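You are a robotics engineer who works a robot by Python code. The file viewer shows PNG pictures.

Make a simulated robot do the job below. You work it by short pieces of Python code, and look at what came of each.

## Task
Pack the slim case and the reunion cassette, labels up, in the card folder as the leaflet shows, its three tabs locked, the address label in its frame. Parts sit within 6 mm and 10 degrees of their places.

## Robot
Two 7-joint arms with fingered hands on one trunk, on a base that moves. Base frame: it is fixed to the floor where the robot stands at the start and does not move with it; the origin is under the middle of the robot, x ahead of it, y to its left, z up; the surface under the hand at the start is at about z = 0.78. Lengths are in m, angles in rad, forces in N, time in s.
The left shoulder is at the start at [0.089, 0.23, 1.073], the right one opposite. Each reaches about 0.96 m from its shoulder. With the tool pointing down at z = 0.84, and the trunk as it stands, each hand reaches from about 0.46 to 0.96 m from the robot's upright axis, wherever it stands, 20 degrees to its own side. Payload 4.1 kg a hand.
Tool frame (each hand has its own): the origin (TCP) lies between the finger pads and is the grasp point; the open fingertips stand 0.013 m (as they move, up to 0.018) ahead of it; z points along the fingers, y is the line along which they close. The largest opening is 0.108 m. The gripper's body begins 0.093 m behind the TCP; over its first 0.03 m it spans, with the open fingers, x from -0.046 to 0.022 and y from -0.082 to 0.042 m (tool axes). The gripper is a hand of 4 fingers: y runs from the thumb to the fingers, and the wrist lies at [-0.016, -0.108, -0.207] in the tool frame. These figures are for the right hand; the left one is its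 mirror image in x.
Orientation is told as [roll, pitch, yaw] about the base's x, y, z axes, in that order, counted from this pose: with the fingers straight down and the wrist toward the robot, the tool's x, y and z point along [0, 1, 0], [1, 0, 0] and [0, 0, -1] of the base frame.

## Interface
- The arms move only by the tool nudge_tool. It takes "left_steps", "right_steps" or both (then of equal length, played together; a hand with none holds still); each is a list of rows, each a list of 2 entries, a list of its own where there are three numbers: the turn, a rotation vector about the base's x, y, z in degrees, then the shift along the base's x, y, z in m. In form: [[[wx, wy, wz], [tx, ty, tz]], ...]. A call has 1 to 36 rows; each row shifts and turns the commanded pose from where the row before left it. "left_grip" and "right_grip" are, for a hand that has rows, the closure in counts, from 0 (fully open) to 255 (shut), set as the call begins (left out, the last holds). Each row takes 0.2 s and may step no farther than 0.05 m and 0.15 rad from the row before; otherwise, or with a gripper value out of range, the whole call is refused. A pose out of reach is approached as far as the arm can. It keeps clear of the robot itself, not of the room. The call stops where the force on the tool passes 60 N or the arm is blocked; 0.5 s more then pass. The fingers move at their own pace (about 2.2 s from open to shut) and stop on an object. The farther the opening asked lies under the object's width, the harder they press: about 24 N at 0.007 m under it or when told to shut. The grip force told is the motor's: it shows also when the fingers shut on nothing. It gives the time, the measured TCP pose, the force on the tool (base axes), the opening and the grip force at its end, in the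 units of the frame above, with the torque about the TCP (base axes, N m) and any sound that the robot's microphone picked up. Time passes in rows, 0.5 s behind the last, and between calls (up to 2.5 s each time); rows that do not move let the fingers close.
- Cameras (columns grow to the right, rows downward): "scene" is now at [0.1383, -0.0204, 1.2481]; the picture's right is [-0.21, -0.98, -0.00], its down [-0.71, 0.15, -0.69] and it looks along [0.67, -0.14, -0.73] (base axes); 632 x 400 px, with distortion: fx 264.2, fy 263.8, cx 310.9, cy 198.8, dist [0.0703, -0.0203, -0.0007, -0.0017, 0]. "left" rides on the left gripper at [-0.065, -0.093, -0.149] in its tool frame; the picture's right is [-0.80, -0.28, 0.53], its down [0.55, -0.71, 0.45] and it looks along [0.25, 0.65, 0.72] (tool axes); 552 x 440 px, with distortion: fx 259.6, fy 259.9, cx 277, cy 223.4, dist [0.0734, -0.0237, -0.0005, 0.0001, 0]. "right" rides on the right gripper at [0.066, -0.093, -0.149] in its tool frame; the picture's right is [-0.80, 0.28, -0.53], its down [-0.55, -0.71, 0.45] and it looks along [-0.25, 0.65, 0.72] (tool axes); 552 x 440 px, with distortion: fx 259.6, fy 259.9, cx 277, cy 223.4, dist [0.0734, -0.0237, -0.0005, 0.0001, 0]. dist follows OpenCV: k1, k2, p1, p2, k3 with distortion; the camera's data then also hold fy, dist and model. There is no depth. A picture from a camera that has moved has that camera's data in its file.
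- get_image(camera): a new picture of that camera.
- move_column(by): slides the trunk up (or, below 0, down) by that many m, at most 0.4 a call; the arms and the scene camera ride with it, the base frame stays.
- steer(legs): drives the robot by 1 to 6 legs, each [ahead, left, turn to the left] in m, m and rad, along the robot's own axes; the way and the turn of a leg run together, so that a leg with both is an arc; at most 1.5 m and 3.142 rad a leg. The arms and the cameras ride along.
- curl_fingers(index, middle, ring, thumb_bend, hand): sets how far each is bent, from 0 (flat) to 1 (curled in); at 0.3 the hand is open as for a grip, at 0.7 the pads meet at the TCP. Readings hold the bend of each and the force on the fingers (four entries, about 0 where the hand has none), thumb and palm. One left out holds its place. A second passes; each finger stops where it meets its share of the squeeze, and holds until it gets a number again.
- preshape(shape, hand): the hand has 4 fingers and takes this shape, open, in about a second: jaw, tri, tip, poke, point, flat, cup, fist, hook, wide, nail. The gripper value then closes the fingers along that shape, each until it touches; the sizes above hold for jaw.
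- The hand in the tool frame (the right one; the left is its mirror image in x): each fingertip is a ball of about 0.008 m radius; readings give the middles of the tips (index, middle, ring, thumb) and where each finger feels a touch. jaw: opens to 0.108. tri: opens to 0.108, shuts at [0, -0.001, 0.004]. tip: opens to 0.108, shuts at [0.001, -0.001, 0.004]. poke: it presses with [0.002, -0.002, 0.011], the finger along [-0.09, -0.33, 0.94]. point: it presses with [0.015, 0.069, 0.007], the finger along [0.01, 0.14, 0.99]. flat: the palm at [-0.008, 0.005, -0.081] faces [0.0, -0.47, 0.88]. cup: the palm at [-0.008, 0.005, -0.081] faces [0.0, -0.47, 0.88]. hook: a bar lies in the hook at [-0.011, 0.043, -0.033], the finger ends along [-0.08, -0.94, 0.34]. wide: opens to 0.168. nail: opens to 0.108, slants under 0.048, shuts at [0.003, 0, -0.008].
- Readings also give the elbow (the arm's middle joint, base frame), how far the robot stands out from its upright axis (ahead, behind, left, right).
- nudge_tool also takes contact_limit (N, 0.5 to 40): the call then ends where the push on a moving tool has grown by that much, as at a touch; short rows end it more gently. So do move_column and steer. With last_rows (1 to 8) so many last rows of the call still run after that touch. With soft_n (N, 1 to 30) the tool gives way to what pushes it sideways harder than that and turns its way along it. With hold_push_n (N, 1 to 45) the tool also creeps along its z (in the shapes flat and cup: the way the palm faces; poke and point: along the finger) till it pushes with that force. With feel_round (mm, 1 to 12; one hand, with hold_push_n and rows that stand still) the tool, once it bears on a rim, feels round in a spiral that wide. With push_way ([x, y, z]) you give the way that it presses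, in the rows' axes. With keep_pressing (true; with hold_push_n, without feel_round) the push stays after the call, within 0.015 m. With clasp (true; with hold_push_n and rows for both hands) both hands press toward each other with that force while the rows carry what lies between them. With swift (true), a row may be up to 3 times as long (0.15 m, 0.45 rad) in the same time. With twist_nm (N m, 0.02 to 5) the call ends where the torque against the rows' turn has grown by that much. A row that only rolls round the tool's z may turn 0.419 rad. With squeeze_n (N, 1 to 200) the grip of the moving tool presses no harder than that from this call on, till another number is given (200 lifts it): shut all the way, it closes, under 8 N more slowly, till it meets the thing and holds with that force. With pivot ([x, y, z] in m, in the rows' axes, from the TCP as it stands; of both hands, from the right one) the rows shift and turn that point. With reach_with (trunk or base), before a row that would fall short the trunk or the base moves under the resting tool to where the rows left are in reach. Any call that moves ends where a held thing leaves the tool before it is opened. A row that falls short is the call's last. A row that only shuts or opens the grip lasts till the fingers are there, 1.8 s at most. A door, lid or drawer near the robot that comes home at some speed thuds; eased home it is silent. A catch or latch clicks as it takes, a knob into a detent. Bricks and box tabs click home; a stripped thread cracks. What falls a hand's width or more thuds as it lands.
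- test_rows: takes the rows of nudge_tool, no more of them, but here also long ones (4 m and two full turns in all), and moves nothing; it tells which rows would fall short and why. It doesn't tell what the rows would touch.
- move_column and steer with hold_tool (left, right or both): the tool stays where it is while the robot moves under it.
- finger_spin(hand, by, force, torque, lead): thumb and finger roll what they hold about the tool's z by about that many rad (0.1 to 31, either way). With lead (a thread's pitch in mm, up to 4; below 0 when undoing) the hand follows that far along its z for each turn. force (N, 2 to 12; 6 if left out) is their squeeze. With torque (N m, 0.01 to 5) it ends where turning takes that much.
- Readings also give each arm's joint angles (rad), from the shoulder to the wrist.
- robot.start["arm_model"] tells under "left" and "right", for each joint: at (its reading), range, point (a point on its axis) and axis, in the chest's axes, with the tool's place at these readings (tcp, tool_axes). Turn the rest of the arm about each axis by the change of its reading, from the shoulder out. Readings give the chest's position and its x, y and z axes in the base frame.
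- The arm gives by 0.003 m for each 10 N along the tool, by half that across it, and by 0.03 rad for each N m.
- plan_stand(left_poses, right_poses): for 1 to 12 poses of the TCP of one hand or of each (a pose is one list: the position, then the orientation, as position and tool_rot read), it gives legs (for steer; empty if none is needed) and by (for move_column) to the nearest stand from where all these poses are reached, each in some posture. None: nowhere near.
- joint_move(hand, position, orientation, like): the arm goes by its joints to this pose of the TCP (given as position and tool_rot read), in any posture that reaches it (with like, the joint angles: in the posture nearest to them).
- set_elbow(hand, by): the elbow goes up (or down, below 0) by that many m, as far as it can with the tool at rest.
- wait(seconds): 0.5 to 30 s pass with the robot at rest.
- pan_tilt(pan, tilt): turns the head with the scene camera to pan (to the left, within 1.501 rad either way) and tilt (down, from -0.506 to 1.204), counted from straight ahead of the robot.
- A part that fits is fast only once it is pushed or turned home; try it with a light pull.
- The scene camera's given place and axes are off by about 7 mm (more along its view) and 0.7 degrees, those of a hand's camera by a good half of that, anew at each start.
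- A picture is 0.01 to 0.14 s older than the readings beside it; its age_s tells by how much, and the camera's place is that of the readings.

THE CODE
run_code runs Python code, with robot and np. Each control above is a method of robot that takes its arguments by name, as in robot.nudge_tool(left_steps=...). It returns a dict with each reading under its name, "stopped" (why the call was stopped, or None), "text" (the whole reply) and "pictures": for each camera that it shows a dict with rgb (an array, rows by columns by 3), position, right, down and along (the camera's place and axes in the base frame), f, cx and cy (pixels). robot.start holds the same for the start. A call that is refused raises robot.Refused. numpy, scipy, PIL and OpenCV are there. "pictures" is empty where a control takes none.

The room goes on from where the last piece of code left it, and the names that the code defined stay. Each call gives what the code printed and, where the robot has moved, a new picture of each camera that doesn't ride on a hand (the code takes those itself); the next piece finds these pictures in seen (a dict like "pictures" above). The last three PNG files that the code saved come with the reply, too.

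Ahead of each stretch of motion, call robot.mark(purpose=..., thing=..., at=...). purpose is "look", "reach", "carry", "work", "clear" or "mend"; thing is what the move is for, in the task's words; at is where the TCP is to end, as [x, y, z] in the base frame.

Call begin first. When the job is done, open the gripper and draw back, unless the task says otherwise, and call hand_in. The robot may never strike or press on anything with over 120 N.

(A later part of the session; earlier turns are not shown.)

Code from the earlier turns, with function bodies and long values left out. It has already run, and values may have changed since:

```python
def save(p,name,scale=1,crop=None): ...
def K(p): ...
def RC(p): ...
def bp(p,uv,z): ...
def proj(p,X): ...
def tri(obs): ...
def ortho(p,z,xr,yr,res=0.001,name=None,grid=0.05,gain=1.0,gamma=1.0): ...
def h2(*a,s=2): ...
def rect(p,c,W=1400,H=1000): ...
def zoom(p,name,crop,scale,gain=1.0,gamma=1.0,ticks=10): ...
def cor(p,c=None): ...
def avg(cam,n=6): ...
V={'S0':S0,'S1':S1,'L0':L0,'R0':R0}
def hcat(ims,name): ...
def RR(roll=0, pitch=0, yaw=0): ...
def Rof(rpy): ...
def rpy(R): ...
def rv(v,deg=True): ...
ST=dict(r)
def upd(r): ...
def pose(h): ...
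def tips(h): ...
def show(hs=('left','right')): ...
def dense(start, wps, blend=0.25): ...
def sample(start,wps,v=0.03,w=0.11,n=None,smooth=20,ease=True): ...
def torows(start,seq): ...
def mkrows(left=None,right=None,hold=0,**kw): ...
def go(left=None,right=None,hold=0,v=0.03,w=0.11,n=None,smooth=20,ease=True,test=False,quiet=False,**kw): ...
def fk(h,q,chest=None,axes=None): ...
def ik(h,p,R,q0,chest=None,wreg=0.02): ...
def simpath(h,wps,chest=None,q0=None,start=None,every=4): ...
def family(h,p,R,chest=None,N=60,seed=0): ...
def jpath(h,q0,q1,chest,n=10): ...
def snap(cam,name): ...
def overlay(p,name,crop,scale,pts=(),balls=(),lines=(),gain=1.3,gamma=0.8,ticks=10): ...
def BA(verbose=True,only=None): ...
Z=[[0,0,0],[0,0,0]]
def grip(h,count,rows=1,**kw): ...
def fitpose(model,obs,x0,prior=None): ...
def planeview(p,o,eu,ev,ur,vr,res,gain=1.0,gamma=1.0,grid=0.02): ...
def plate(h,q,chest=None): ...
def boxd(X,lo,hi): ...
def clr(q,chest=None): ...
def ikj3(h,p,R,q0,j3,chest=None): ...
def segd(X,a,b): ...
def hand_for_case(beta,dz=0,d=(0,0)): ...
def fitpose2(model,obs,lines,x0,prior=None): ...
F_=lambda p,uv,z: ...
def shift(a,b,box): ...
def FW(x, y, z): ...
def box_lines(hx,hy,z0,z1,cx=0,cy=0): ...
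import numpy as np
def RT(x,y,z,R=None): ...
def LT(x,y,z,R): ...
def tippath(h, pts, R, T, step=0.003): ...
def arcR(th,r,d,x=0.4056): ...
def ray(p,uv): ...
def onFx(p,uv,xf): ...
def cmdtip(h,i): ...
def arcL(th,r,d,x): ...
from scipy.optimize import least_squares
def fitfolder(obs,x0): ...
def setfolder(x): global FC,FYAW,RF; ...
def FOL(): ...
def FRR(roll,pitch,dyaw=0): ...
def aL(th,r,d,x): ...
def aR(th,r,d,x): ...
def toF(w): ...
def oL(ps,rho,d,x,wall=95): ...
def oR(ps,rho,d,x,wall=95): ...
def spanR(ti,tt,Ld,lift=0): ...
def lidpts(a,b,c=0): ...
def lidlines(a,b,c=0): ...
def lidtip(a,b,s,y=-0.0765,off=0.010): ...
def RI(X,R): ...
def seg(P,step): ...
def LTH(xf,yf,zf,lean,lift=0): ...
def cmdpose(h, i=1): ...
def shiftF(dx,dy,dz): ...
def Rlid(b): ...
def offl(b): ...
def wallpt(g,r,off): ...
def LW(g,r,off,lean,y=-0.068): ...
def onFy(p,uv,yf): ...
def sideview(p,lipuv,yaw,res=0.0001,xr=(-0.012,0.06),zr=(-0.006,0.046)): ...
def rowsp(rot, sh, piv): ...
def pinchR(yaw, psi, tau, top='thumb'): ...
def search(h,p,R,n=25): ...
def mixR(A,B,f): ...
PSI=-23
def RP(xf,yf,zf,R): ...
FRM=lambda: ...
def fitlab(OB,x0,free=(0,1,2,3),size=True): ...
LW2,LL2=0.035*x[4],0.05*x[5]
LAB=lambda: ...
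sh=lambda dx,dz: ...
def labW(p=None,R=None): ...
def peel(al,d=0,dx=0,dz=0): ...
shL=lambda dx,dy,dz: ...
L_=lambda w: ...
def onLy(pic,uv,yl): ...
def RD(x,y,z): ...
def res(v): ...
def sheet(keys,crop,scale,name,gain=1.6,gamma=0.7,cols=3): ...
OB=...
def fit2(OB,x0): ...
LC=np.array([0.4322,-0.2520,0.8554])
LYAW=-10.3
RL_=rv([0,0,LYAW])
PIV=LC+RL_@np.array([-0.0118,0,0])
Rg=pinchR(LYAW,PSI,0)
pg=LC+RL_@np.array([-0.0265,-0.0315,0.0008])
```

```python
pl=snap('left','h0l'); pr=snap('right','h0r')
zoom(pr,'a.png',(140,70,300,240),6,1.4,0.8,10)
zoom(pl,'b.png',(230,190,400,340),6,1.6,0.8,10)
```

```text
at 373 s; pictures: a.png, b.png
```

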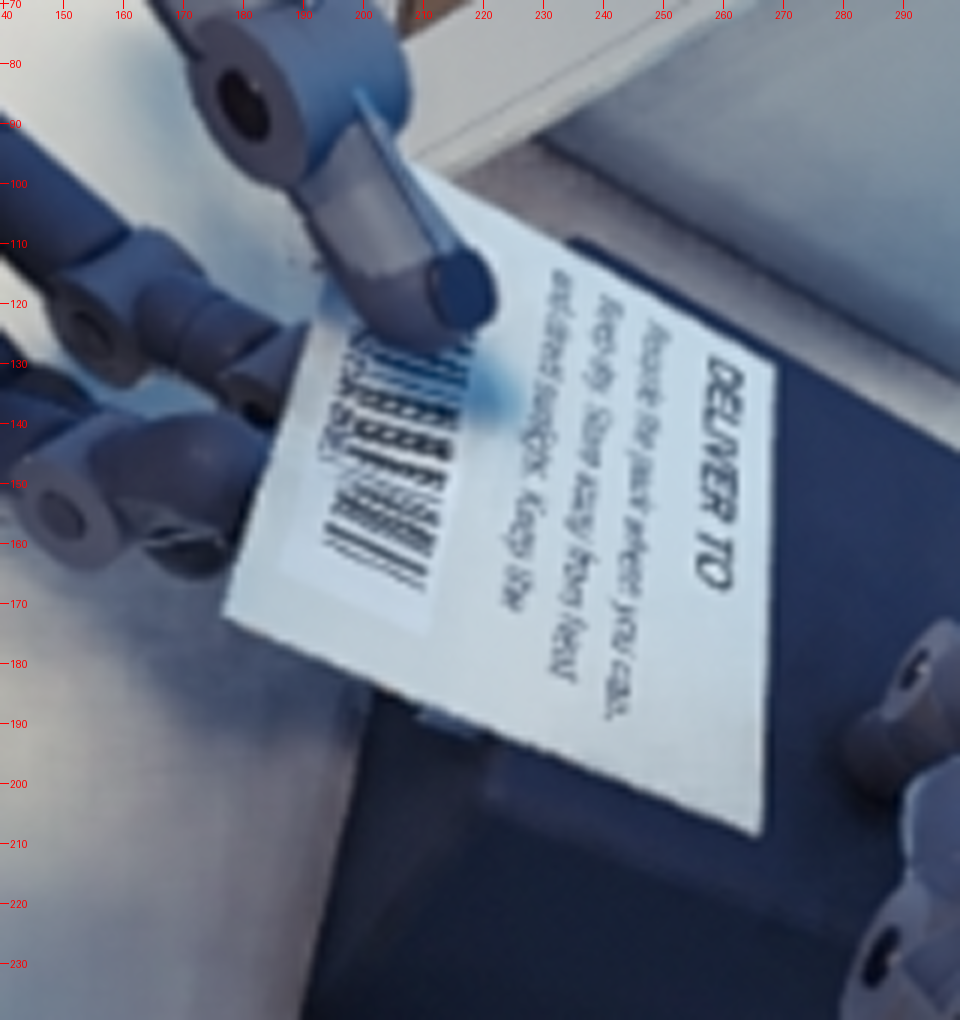

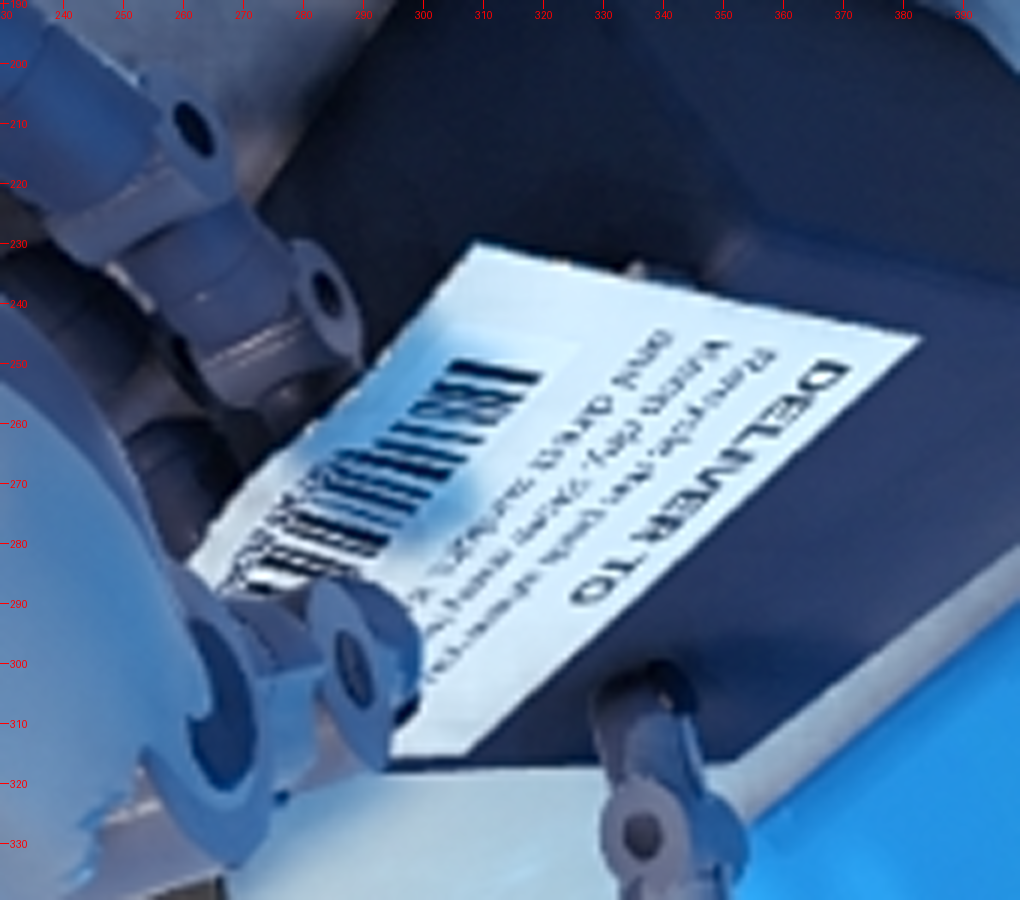

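```python
r=upd(robot.nudge_tool(left_steps=[shL(0,-0.002,0)]*3,contact_limit=5)); show('left'); print('tips',L_(tips('left')))
pl=snap('left','h1l'); pr=snap('right','h1r')
zoom(pr,'a.png',(140,70,300,240),5,1.4,0.8,10)
zoom(pl,'b.png',(230,190,400,340),5,1.6,0.8,10)
```

```text
t 374.3 stopped None base [-0.1064, -0.5287, -0.007] chest [-0.1057, -0.5284, 1.192]
left pos [0.4043, -0.2503, 0.8548] rpy [  82.4   89.9 -132.1] F [1.2, -0.3, -0.2] M [-0.01, 0.01, 0.02] w 0.0193 gf 0.0 jaw
   elbow [0.0456, 0.0824, 1.1288] q [0.269, 1.429, -0.805, 2.147, -2.546, 0.332, 0.654] ff [0.0, 0.0, 0.1, 0.0, 0.0, 0.1]
   tips [[0.4127, -0.2453, 0.8384], [0.4025, -0.2596, 0.8379], [0.3898, -0.2724, 0.8377], [0.4062, -0.2529, 0.8718]]
  >> right_still pressing with: 20
  >> right_touch: [[0.0169, 0.0727, 0.0048], -, -, -]
  >> left joints allow a turn about the tool's z of: [0.524, -0.175]
tips [[-0.0086  0.0031 -0.017 ]
 [-0.0161 -0.0128 -0.0175]
 [-0.0263 -0.0277 -0.0177]
 [-0.0137 -0.0055  0.0164]]
at 374 s; pictures: scene, a.png, b.png
```

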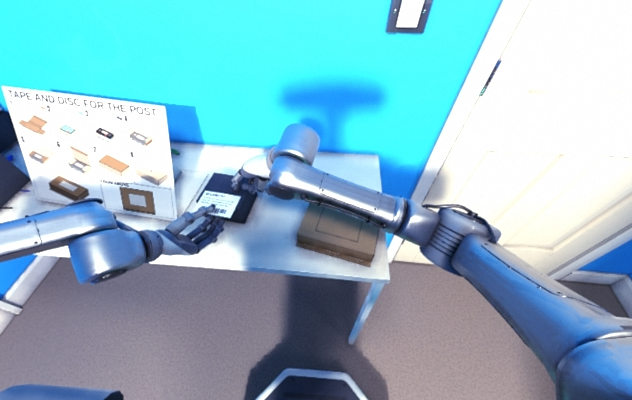

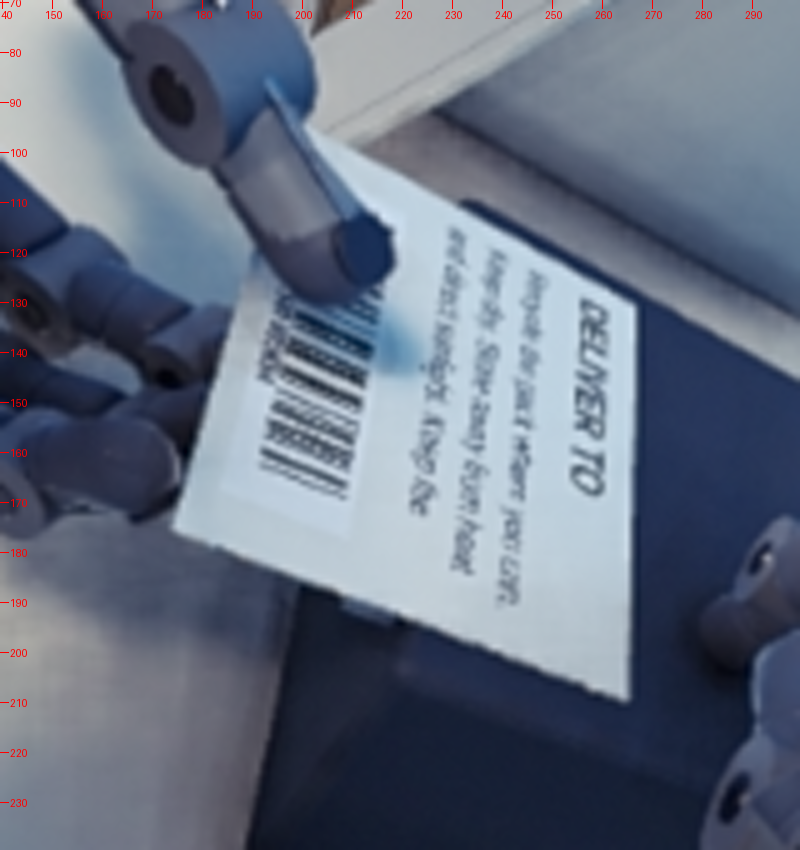

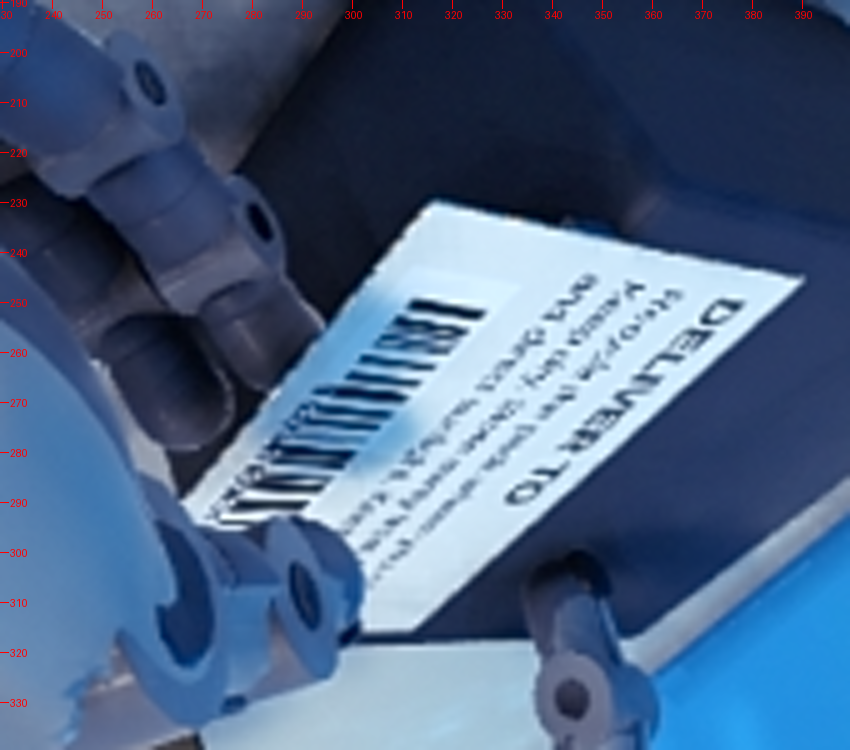

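```python
pg=LC+RL_@np.array([-0.0255,-0.0345,0.0006])
robot.mark(purpose='reach',thing='address label: its right corner',at=pg.tolist())
pc,Rc=cmdpose('left')
rows=torows((pc,Rc),sample((pc,Rc),[(pg,Rg)],v=0.012,w=0.1))
r=upd(robot.nudge_tool(left_steps=rows,contact_limit=6)); print(len(rows),ST['stopped'],'tips',L_(tips('left')),L_(pose('left')[0]),ST['left_contact_force'])
if not ST['stopped']:
    r=upd(robot.nudge_tool(left_steps=[Z]*3,left_grip=255)); show('left'); print('tips',L_(tips('left')))
pl=snap('left','h2l'); pr=snap('right','h2r')
zoom(pr,'a.png',(120,70,300,240),5,1.4,0.8,10)
zoom(pl,'b.png',(230,170,460,340),5,1.6,0.8,10)
```

```text
5 None tips [[-0.0066 -0.0288 -0.0154]
 [-0.0133 -0.045  -0.0159]
 [-0.0228 -0.0603 -0.0162]
 [-0.0115 -0.0377  0.018 ]] [-0.0138 -0.0355  0.001 ] [0.3, -0.2, 0.1]
t 378.1 stopped None base [-0.1063, -0.5287, -0.007] chest [-0.1056, -0.5287, 1.1935]
left pos [0.4018, -0.2817, 0.8563] rpy [-152.6   89.7   -4.5] F [2.6, 0.7, 0.2] M [0.02, -0.02, 0.02] w 0.0 gf 23.9 jaw
   elbow [0.0328, 0.0669, 1.073] q [0.154, 1.288, -0.635, 2.206, -2.587, 0.517, 0.618] ff [11.6, 6.7, 0.0, 0.0, 18.7, 0.0]
   tips [[0.4083, -0.2779, 0.8508], [0.4006, -0.2916, 0.8499], [0.3882, -0.3048, 0.8543], [0.4043, -0.2808, 0.8604]]
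  >> left_mean force: [0.2, -0.26, -0.07]
  >> left_touch: [[-0.0068, 0.0018, 0.0034], [0.0094, 0.0011, 0.0022], -, [-0.0018, 0.0011, 0.0032]]
  >> right_mean force: [-0.05, -0.81, 19.92]
  >> right_still pressing with: 20
  >> right_touch: [[0.017, 0.0723, 0.0054], -, -, -]
  >> left joints allow a turn about the tool's z of: [0.349, -0.349]
tips [[-0.007  -0.0297 -0.0046]
 [-0.0122 -0.0446 -0.0055]
 [-0.022  -0.0598 -0.0011]
 [-0.0105 -0.0333  0.005 ]]
at 378 s; pictures: scene, a.png, b.png
```

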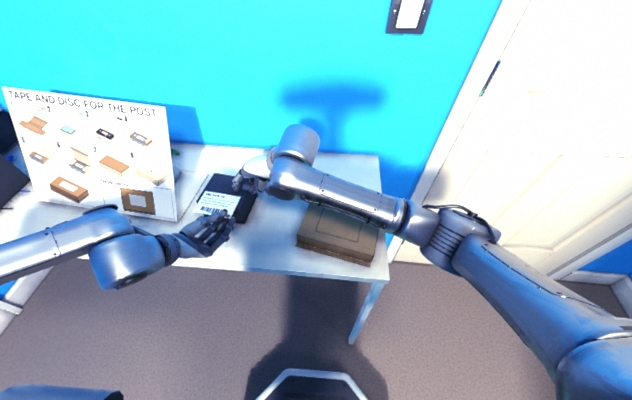

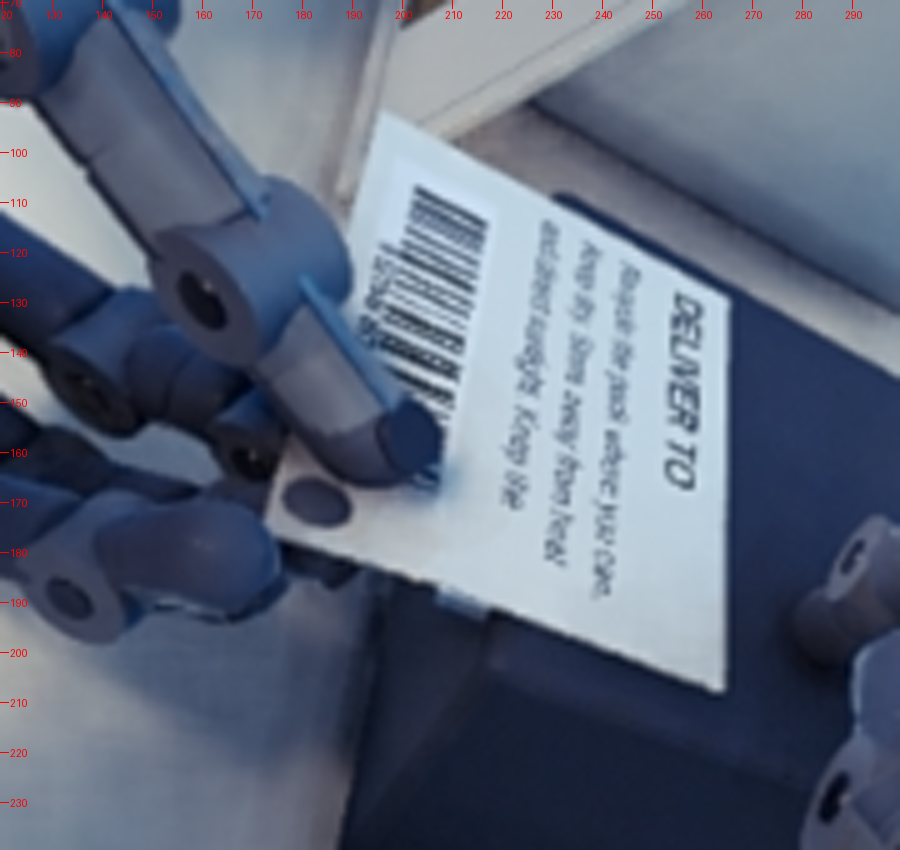

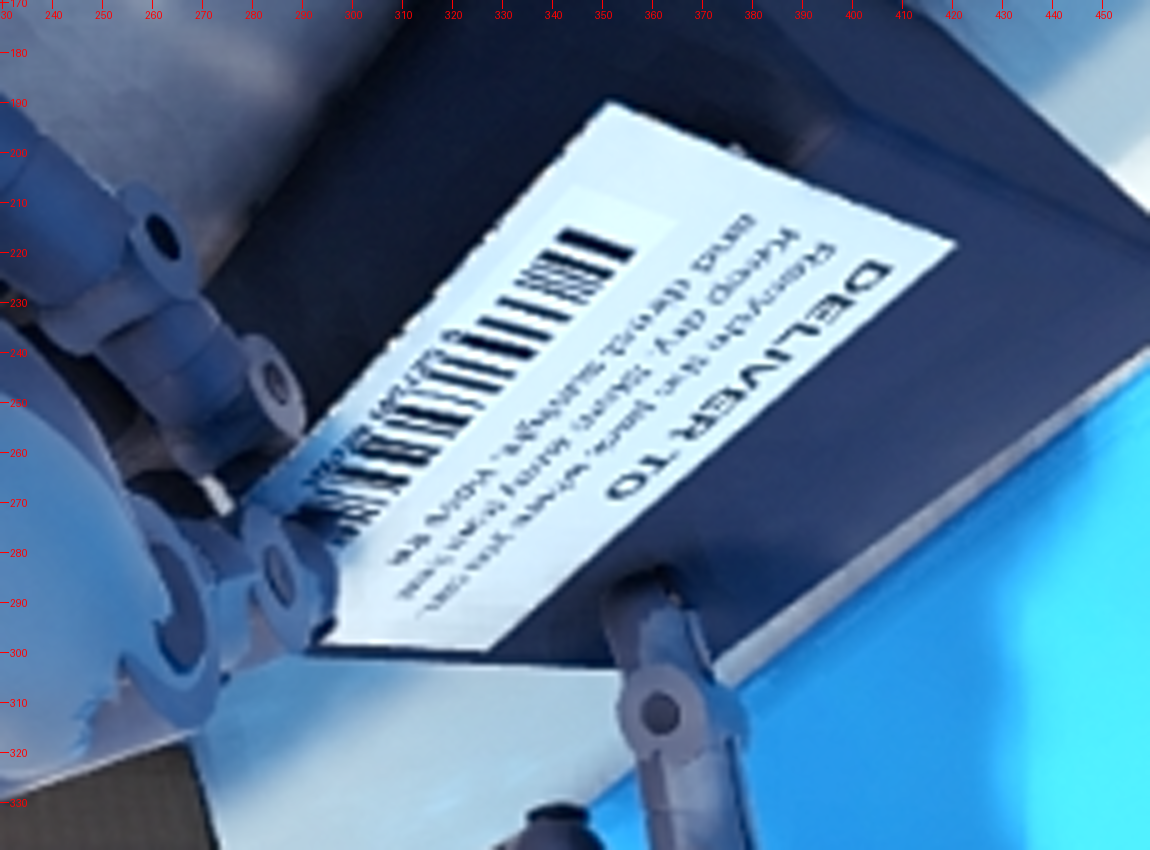

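```python
pg=pose('left')[0].copy()
for al in (0,30,50,65,80,90):
    p,R=peel(al); print(al,p.round(4),'cam',(p+R@np.array([-0.065,-0.093,-0.149])).round(3),'wrist',(p+R@np.array([0.016,-0.108,-0.207])).round(3))
go(left=[peel(a) for a in (15,30,45,60,75)]+[peel(75,0.012)],test=True)
p,R=pose('right'); print('right cam',(p+R@np.array([0.066,-0.093,-0.149])).round(3),'wrist',(p+R@np.array([-0.016,-0.108,-0.207])).round(3), L_(tips('right')))
```

```text
0 [ 0.4018 -0.2817  0.8563] cam [ 0.313 -0.146  0.949] wrist [ 0.22  -0.181  0.964]
30 [ 0.4039 -0.2821  0.8626] cam [ 0.376 -0.157  0.999] wrist [ 0.301 -0.196  1.055]
50 [ 0.407  -0.2826  0.8658] cam [ 0.428 -0.166  1.011] wrist [ 0.376 -0.21   1.086]
65 [ 0.4099 -0.2832  0.8674] cam [ 0.467 -0.174  1.008] wrist [ 0.436 -0.221  1.091]
80 [ 0.4131 -0.2837  0.8682] cam [ 0.505 -0.181  0.994] wrist [ 0.496 -0.232  1.081]
90 [ 0.4153 -0.2841  0.8682] cam [ 0.528 -0.185  0.98 ] wrist [ 0.533 -0.238  1.065]
15 rows: every row is in reach
left fingertips at the last pose, as now bent (base frame): [[0.405, -0.277, 0.871], [0.399, -0.292, 0.877], [0.399, -0.306, 0.888], [0.413, -0.282, 0.877]]
right cam [ 0.36  -0.418  1.001] wrist [ 0.424 -0.473  1.058] [[ 0.0688 -0.0305  0.0051]
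 [ 0.0711 -0.1139  0.0622]
 [ 0.0853 -0.1212  0.0677]
 [ 0.062  -0.0652  0.0326]]
at 378 s; pictures: scene
```

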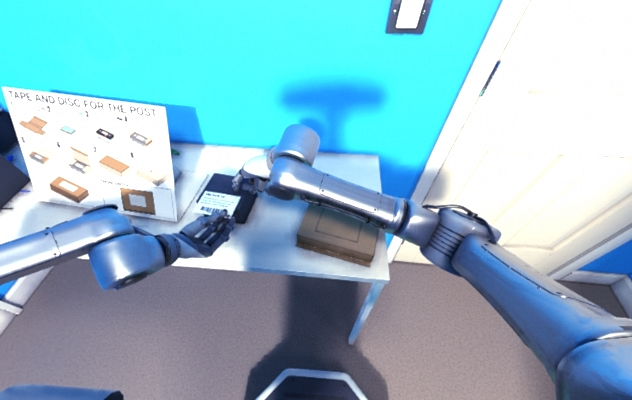

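```python
robot.mark(purpose='work',thing='address label: peel it off the dispenser by its corner',at=peel(65,0.01)[0].tolist())
r=upd(robot.nudge_tool(right_steps=[Z]*5,hold_push_n=33,keep_pressing=True)); print(ST['stopped'],ST['right_contact_force'],L_(tips('right'))[0],ST.get('right_still pressing with'))
r=go(left=[peel(a,0.0005) for a in (10,20,30,40,50,58,65)],w=0.11,contact_limit=14,quiet=True)
show(['left','right']); print('tips',L_(tips('left')),'F',(np.array(ST['left_contact_force'])@RL_).round(1))
pl=snap('left','h3l'); pr=snap('right','h3r')
zoom(pr,'a.png',(120,70,300,240),5,1.4,0.8,10)
zoom(pl,'b.png',(220,170,460,380),4,1.4,0.8,10)
```

```text
None [-3.0, -4.6, 28.0] [ 0.0697 -0.0307  0.0026] 33
t 382.8 stopped None base [-0.1064, -0.5287, -0.007] chest [-0.1052, -0.5304, 1.197]
left pos [0.4076, -0.2834, 0.8695] rpy [ 23.   24.6 169.7] F [-2.5, -6.5, 2.0] M [-0.02, 0.02, 0.06] w 0.0 gf 24.1 jaw
   elbow [0.202, 0.0137, 1.1293] q [0.866, 1.155, -1.023, 1.695, -1.375, 1.475, 0.257] ff [13.7, 6.3, 0.0, 0.0, 22.5, 0.0]
   tips [[0.4075, -0.275, 0.86], [0.3987, -0.2931, 0.8678], [0.3974, -0.3069, 0.8776], [0.4134, -0.2832, 0.869]]
right pos [0.4654, -0.3573, 0.8536] rpy [ 0.6 -4.9 62.4] F [-1.3, -0.5, 30.2] M [2.19, -0.59, 0.13] w 0.0001 gf 0.0 point
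   elbow [0.28, -0.7802, 0.967] q [0.878, 0.204, -1.021, 1.71, 0.682, -1.141, 0.325] ff [30.9, 0.0, 0.0, 0.0, 0.1, 0.0]
   tips [[0.484, -0.2901, 0.859], [0.4705, -0.3744, 0.9138], [0.4832, -0.3842, 0.9191], [0.4703, -0.324, 0.8857]]
  >> left_touch: [[-0.0101, 0.0007, 0.003], [0.0108, 0.0016, 0.0019], -, [-0.002, -0.0002, 0.0023]]
  >> right_still pressing with: 33
  >> right_touch: [[0.0163, 0.0728, 0.0047], -, -, -]
  >> left joints allow a turn about the tool's z of: [5.061, -5.236]
tips [[-0.0084 -0.027   0.0046]
 [-0.0138 -0.0464  0.0124]
 [-0.0126 -0.0602  0.0222]
 [-0.0011 -0.0341  0.0136]] F [-1.3 -6.8  2. ]
at 383 s; pictures: scene, a.png, b.png
```

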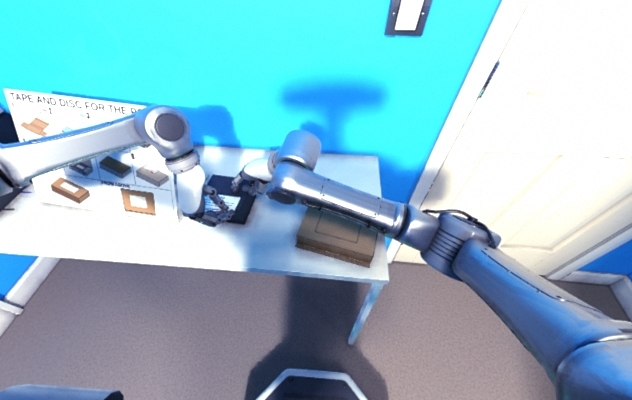

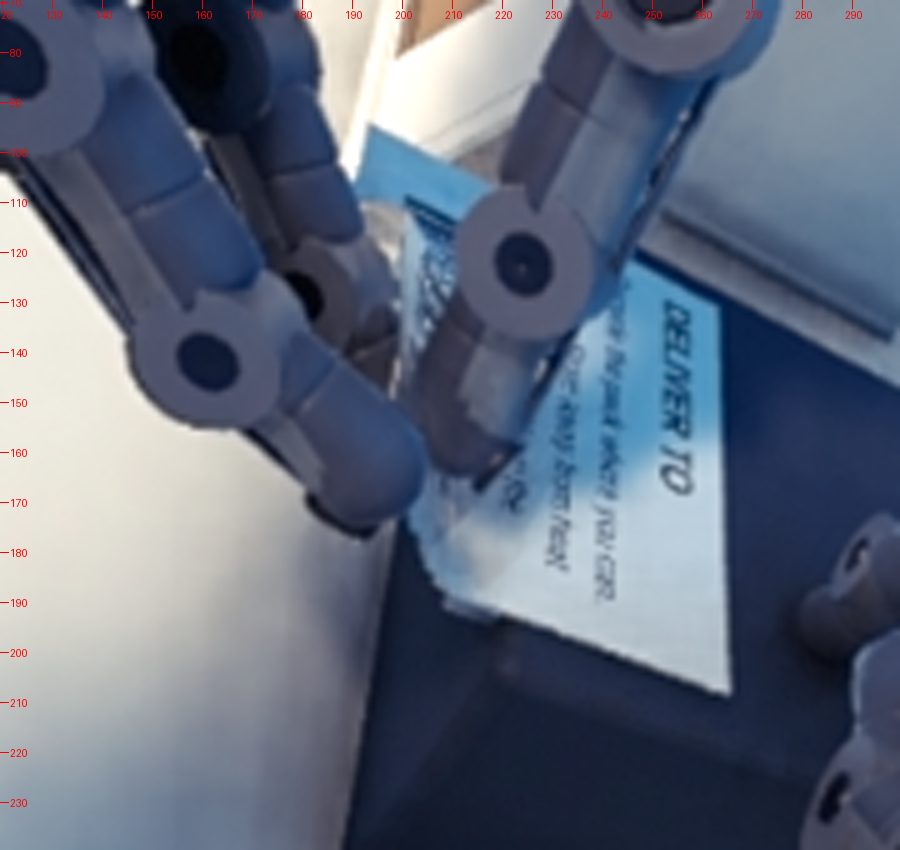

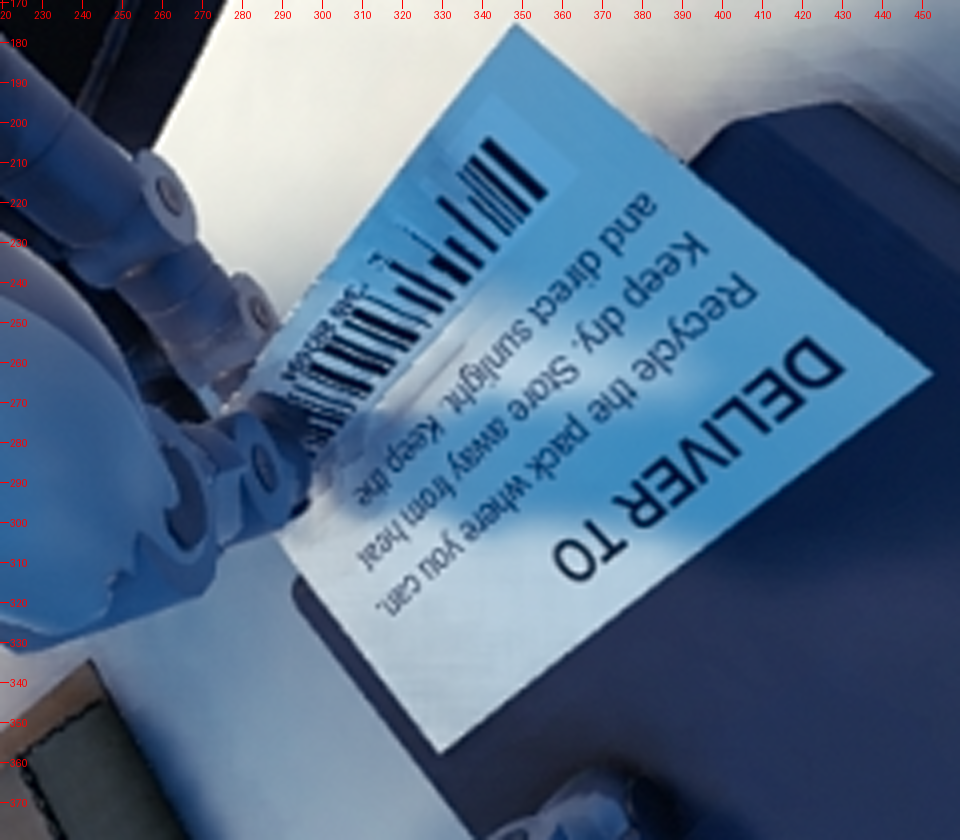

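```python
def st():
    print('t',ST['t'],ST['stopped'],'F',(np.array(ST.get('left_mean force',ST['left_contact_force']))@RL_).round(1),'Fi',(np.array(ST['left_contact_force'])@RL_).round(1),'tcp',L_(pose('left')[0]),'ff',ST['left_finger forces'],'w',ST['left_grip_width'],'R',ST['right_contact_force'], [l for l in ST['text'].split('\n') if 'sound' in l or 'heard' in l or 'click' in l])
r=upd(robot.nudge_tool(left_steps=[shL(-0.0004,-0.0003,0.0015)]*4+[Z,Z])); st()
pl=snap('left','h4l'); pr=snap('right','h4r')
zoom(pr,'a.png',(120,70,300,240),5,1.4,0.8,10)
zoom(pl,'b.png',(220,170,460,380),4,1.4,0.8,10)
```

```text
t 385.3 None F [-0.4 -0.7  0.1] Fi [-0.9  0.5  0.2] tcp [-0.007  -0.0362  0.0175] ff [14.2, 7.0, 0.0, 0.0, 17.5, 0.0] w 0.0009 R [-2.2, -1.2, 34.2] []
at 385 s; pictures: scene, a.png, b.png
```

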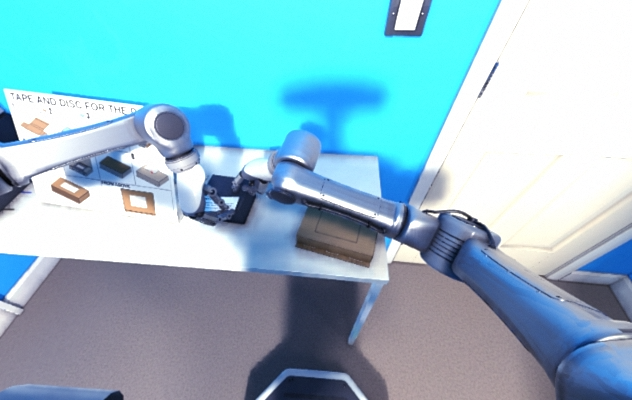

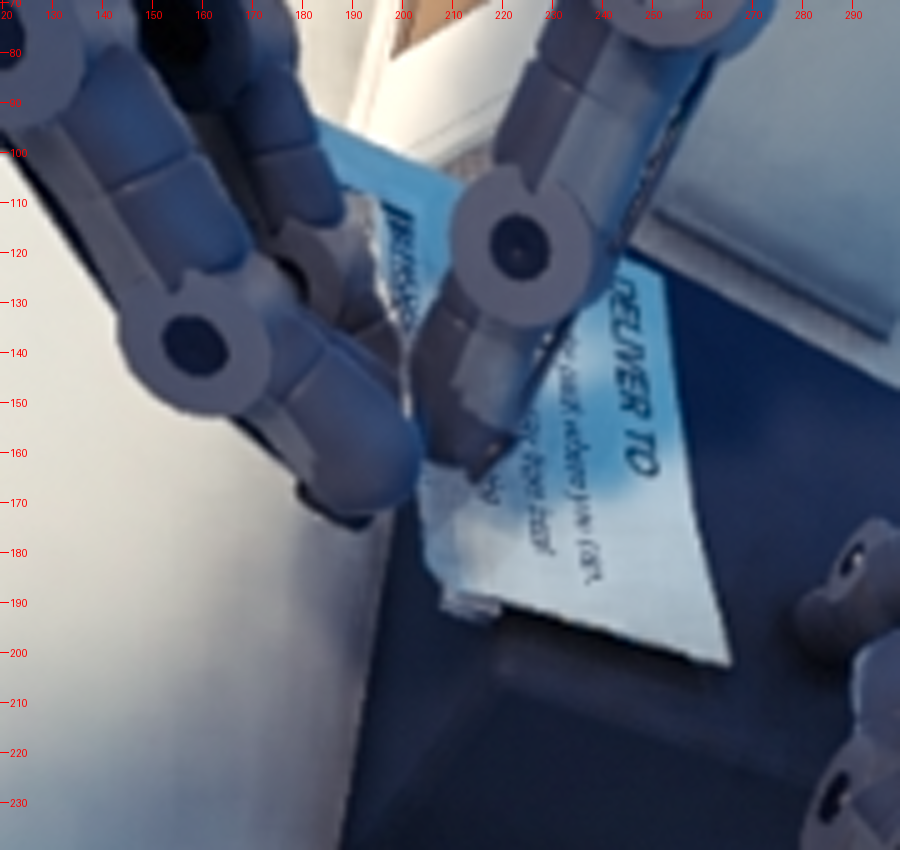

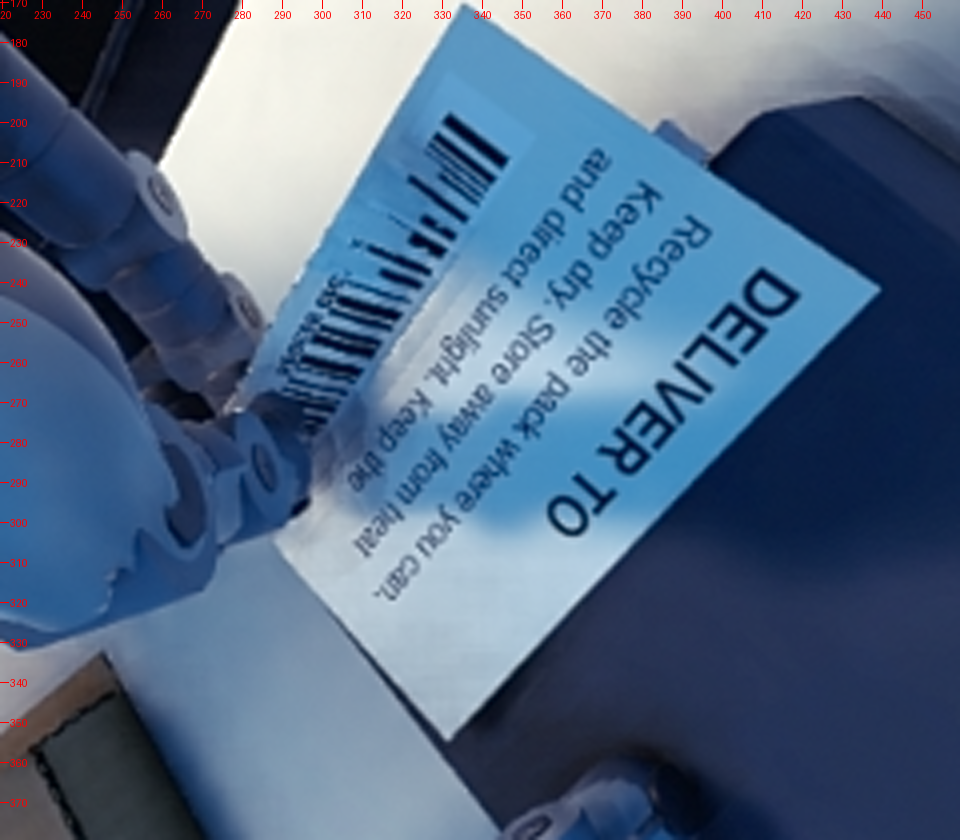

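```python
pc,Rc=cmdpose('left')
p1=PIV+RL_@np.array([-0.013,-0.036,0.040]); p2=PIV+RL_@np.array([-0.024,-0.036,0.062])
robot.mark(purpose='carry',thing='address label: lift it off the dispenser',at=p2.tolist())
rows=torows((pc,Rc),sample((pc,Rc),[(p1,pinchR(LYAW,PSI,50)),(p2,pinchR(LYAW,PSI,28))],v=0.006,w=0.09))
print(len(rows),robot.test_rows(left_steps=rows)['text'][:60])
r=upd(robot.nudge_tool(left_steps=rows,contact_limit=5)); st(); show('left')
pl=snap('left','h5l'); pr=snap('right','h5r')
zoom(pr,'a.png',(100,0,340,260),4,1.3,0.8,10)
zoom(pl,'b.png',(220,130,500,400),4,1.3,0.8,10)
```

```text
10 every row is in reach
left fingertips at the last pose, as n
t 386.0 stopped in row 1 (left hand): the force on the tool changed by as much as was asked; the commanded pose now lies on the row's line, as far along as the tool got F [-0.4 -0.7  0.1] Fi [-0.2 -0.7  0.1] tcp [-0.0072 -0.0361  0.0177] ff [10.2, 6.9, 0.0, 0.1, 17.8, 0.1] w 0.0 R [-1.7, -0.7, 34.3] []
t 386.0 stopped stopped in row 1 (left hand): the force on the tool changed by as much as was asked; the commanded pose now lies on the row's line, as far along as the tool got base [-0.1063, -0.5287, -0.007] chest [-0.1054, -0.53, 1.197]
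left pos [0.4071, -0.2841, 0.8731] rpy [ 23.   24.8 169.8] F [-0.3, -0.7, 0.1] M [0.01, -0.04, -0.01] w 0.0 gf 24.4 jaw
   elbow [0.2008, 0.0127, 1.1323] q [0.869, 1.159, -1.019, 1.703, -1.374, 1.477, 0.267] ff [10.2, 6.9, 0.0, 0.1, 17.8, 0.1]
   tips [[0.4063, -0.2769, 0.865], [0.3996, -0.2916, 0.871], [0.3969, -0.3076, 0.8812], [0.4129, -0.2839, 0.8727]]
  >> left_touch: [[-0.008, 0.001, 0.0028], [0.0091, 0.0012, 0.0037], -, [-0.002, -0.0002, 0.0029]]
  >> right_still pressing with: 33
  >> right_touch: [[0.0172, 0.072, 0.0049], -, -, -]
  >> left joints allow a turn about the tool's z of: [5.061, -5.236]
  >> stopped in row 1 (left hand): the force on the tool changed by as much as was asked; the commanded pose now lies on the row's line, as far along as the tool got
at 386 s; pictures: scene, a.png, b.png
```

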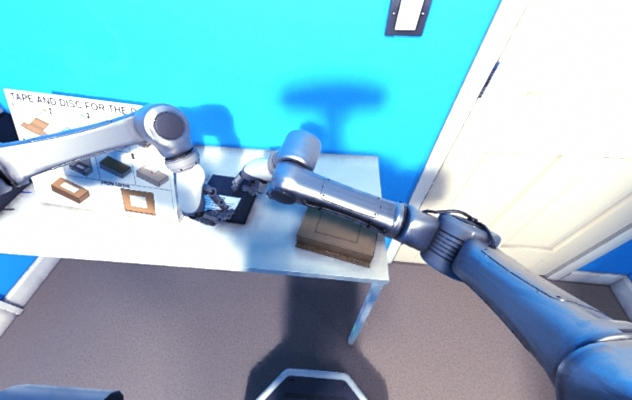

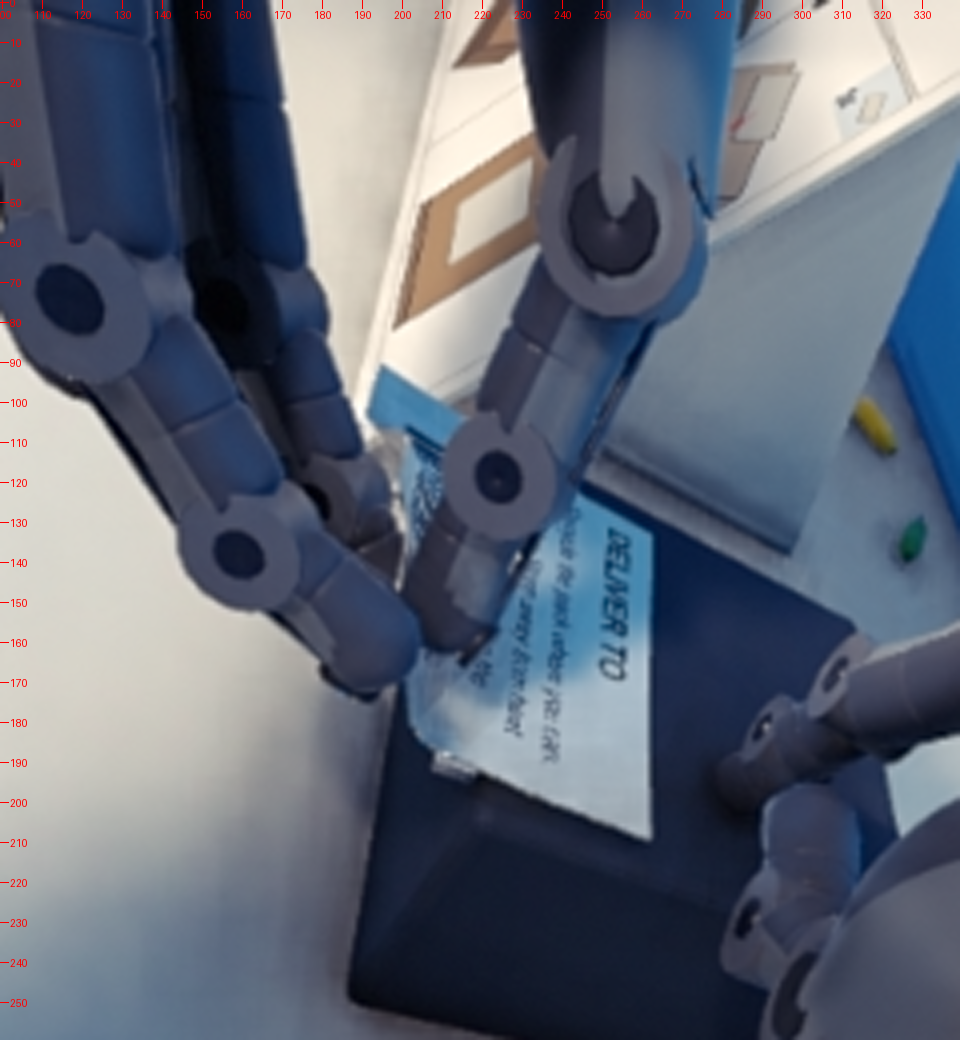

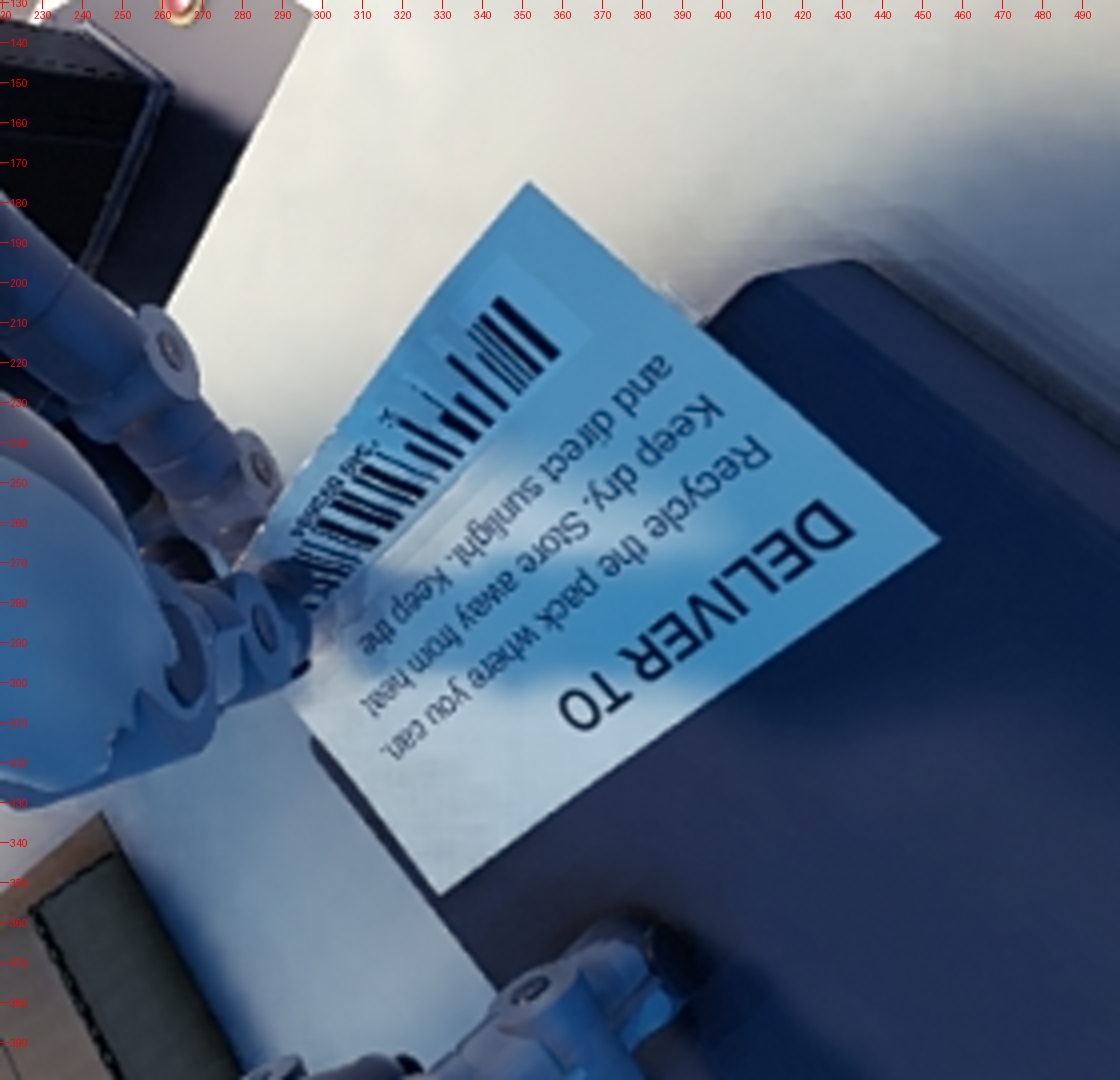

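```python
r=upd(robot.nudge_tool(left_steps=[shL(-0.0006,0,0.003)]*4+[Z],contact_limit=12)); st()
pl=snap('left','h6l'); pr=snap('right','h6r')
zoom(pr,'a.png',(100,0,340,260),4,1.3,0.8,10)
zoom(pl,'b.png',(220,130,500,400),4,1.3,0.8,10)
```

```text
t 387.5 None F [-0.4 -0.7  0.1] Fi [0.4 0.4 0.1] tcp [-0.0107 -0.0342  0.0307] ff [9.8, 7.1, 0.0, 0.0, 16.8, 0.1] w 0.0 R [-0.5, 0.2, 32.8] []
at 388 s; pictures: scene, a.png, b.png
```

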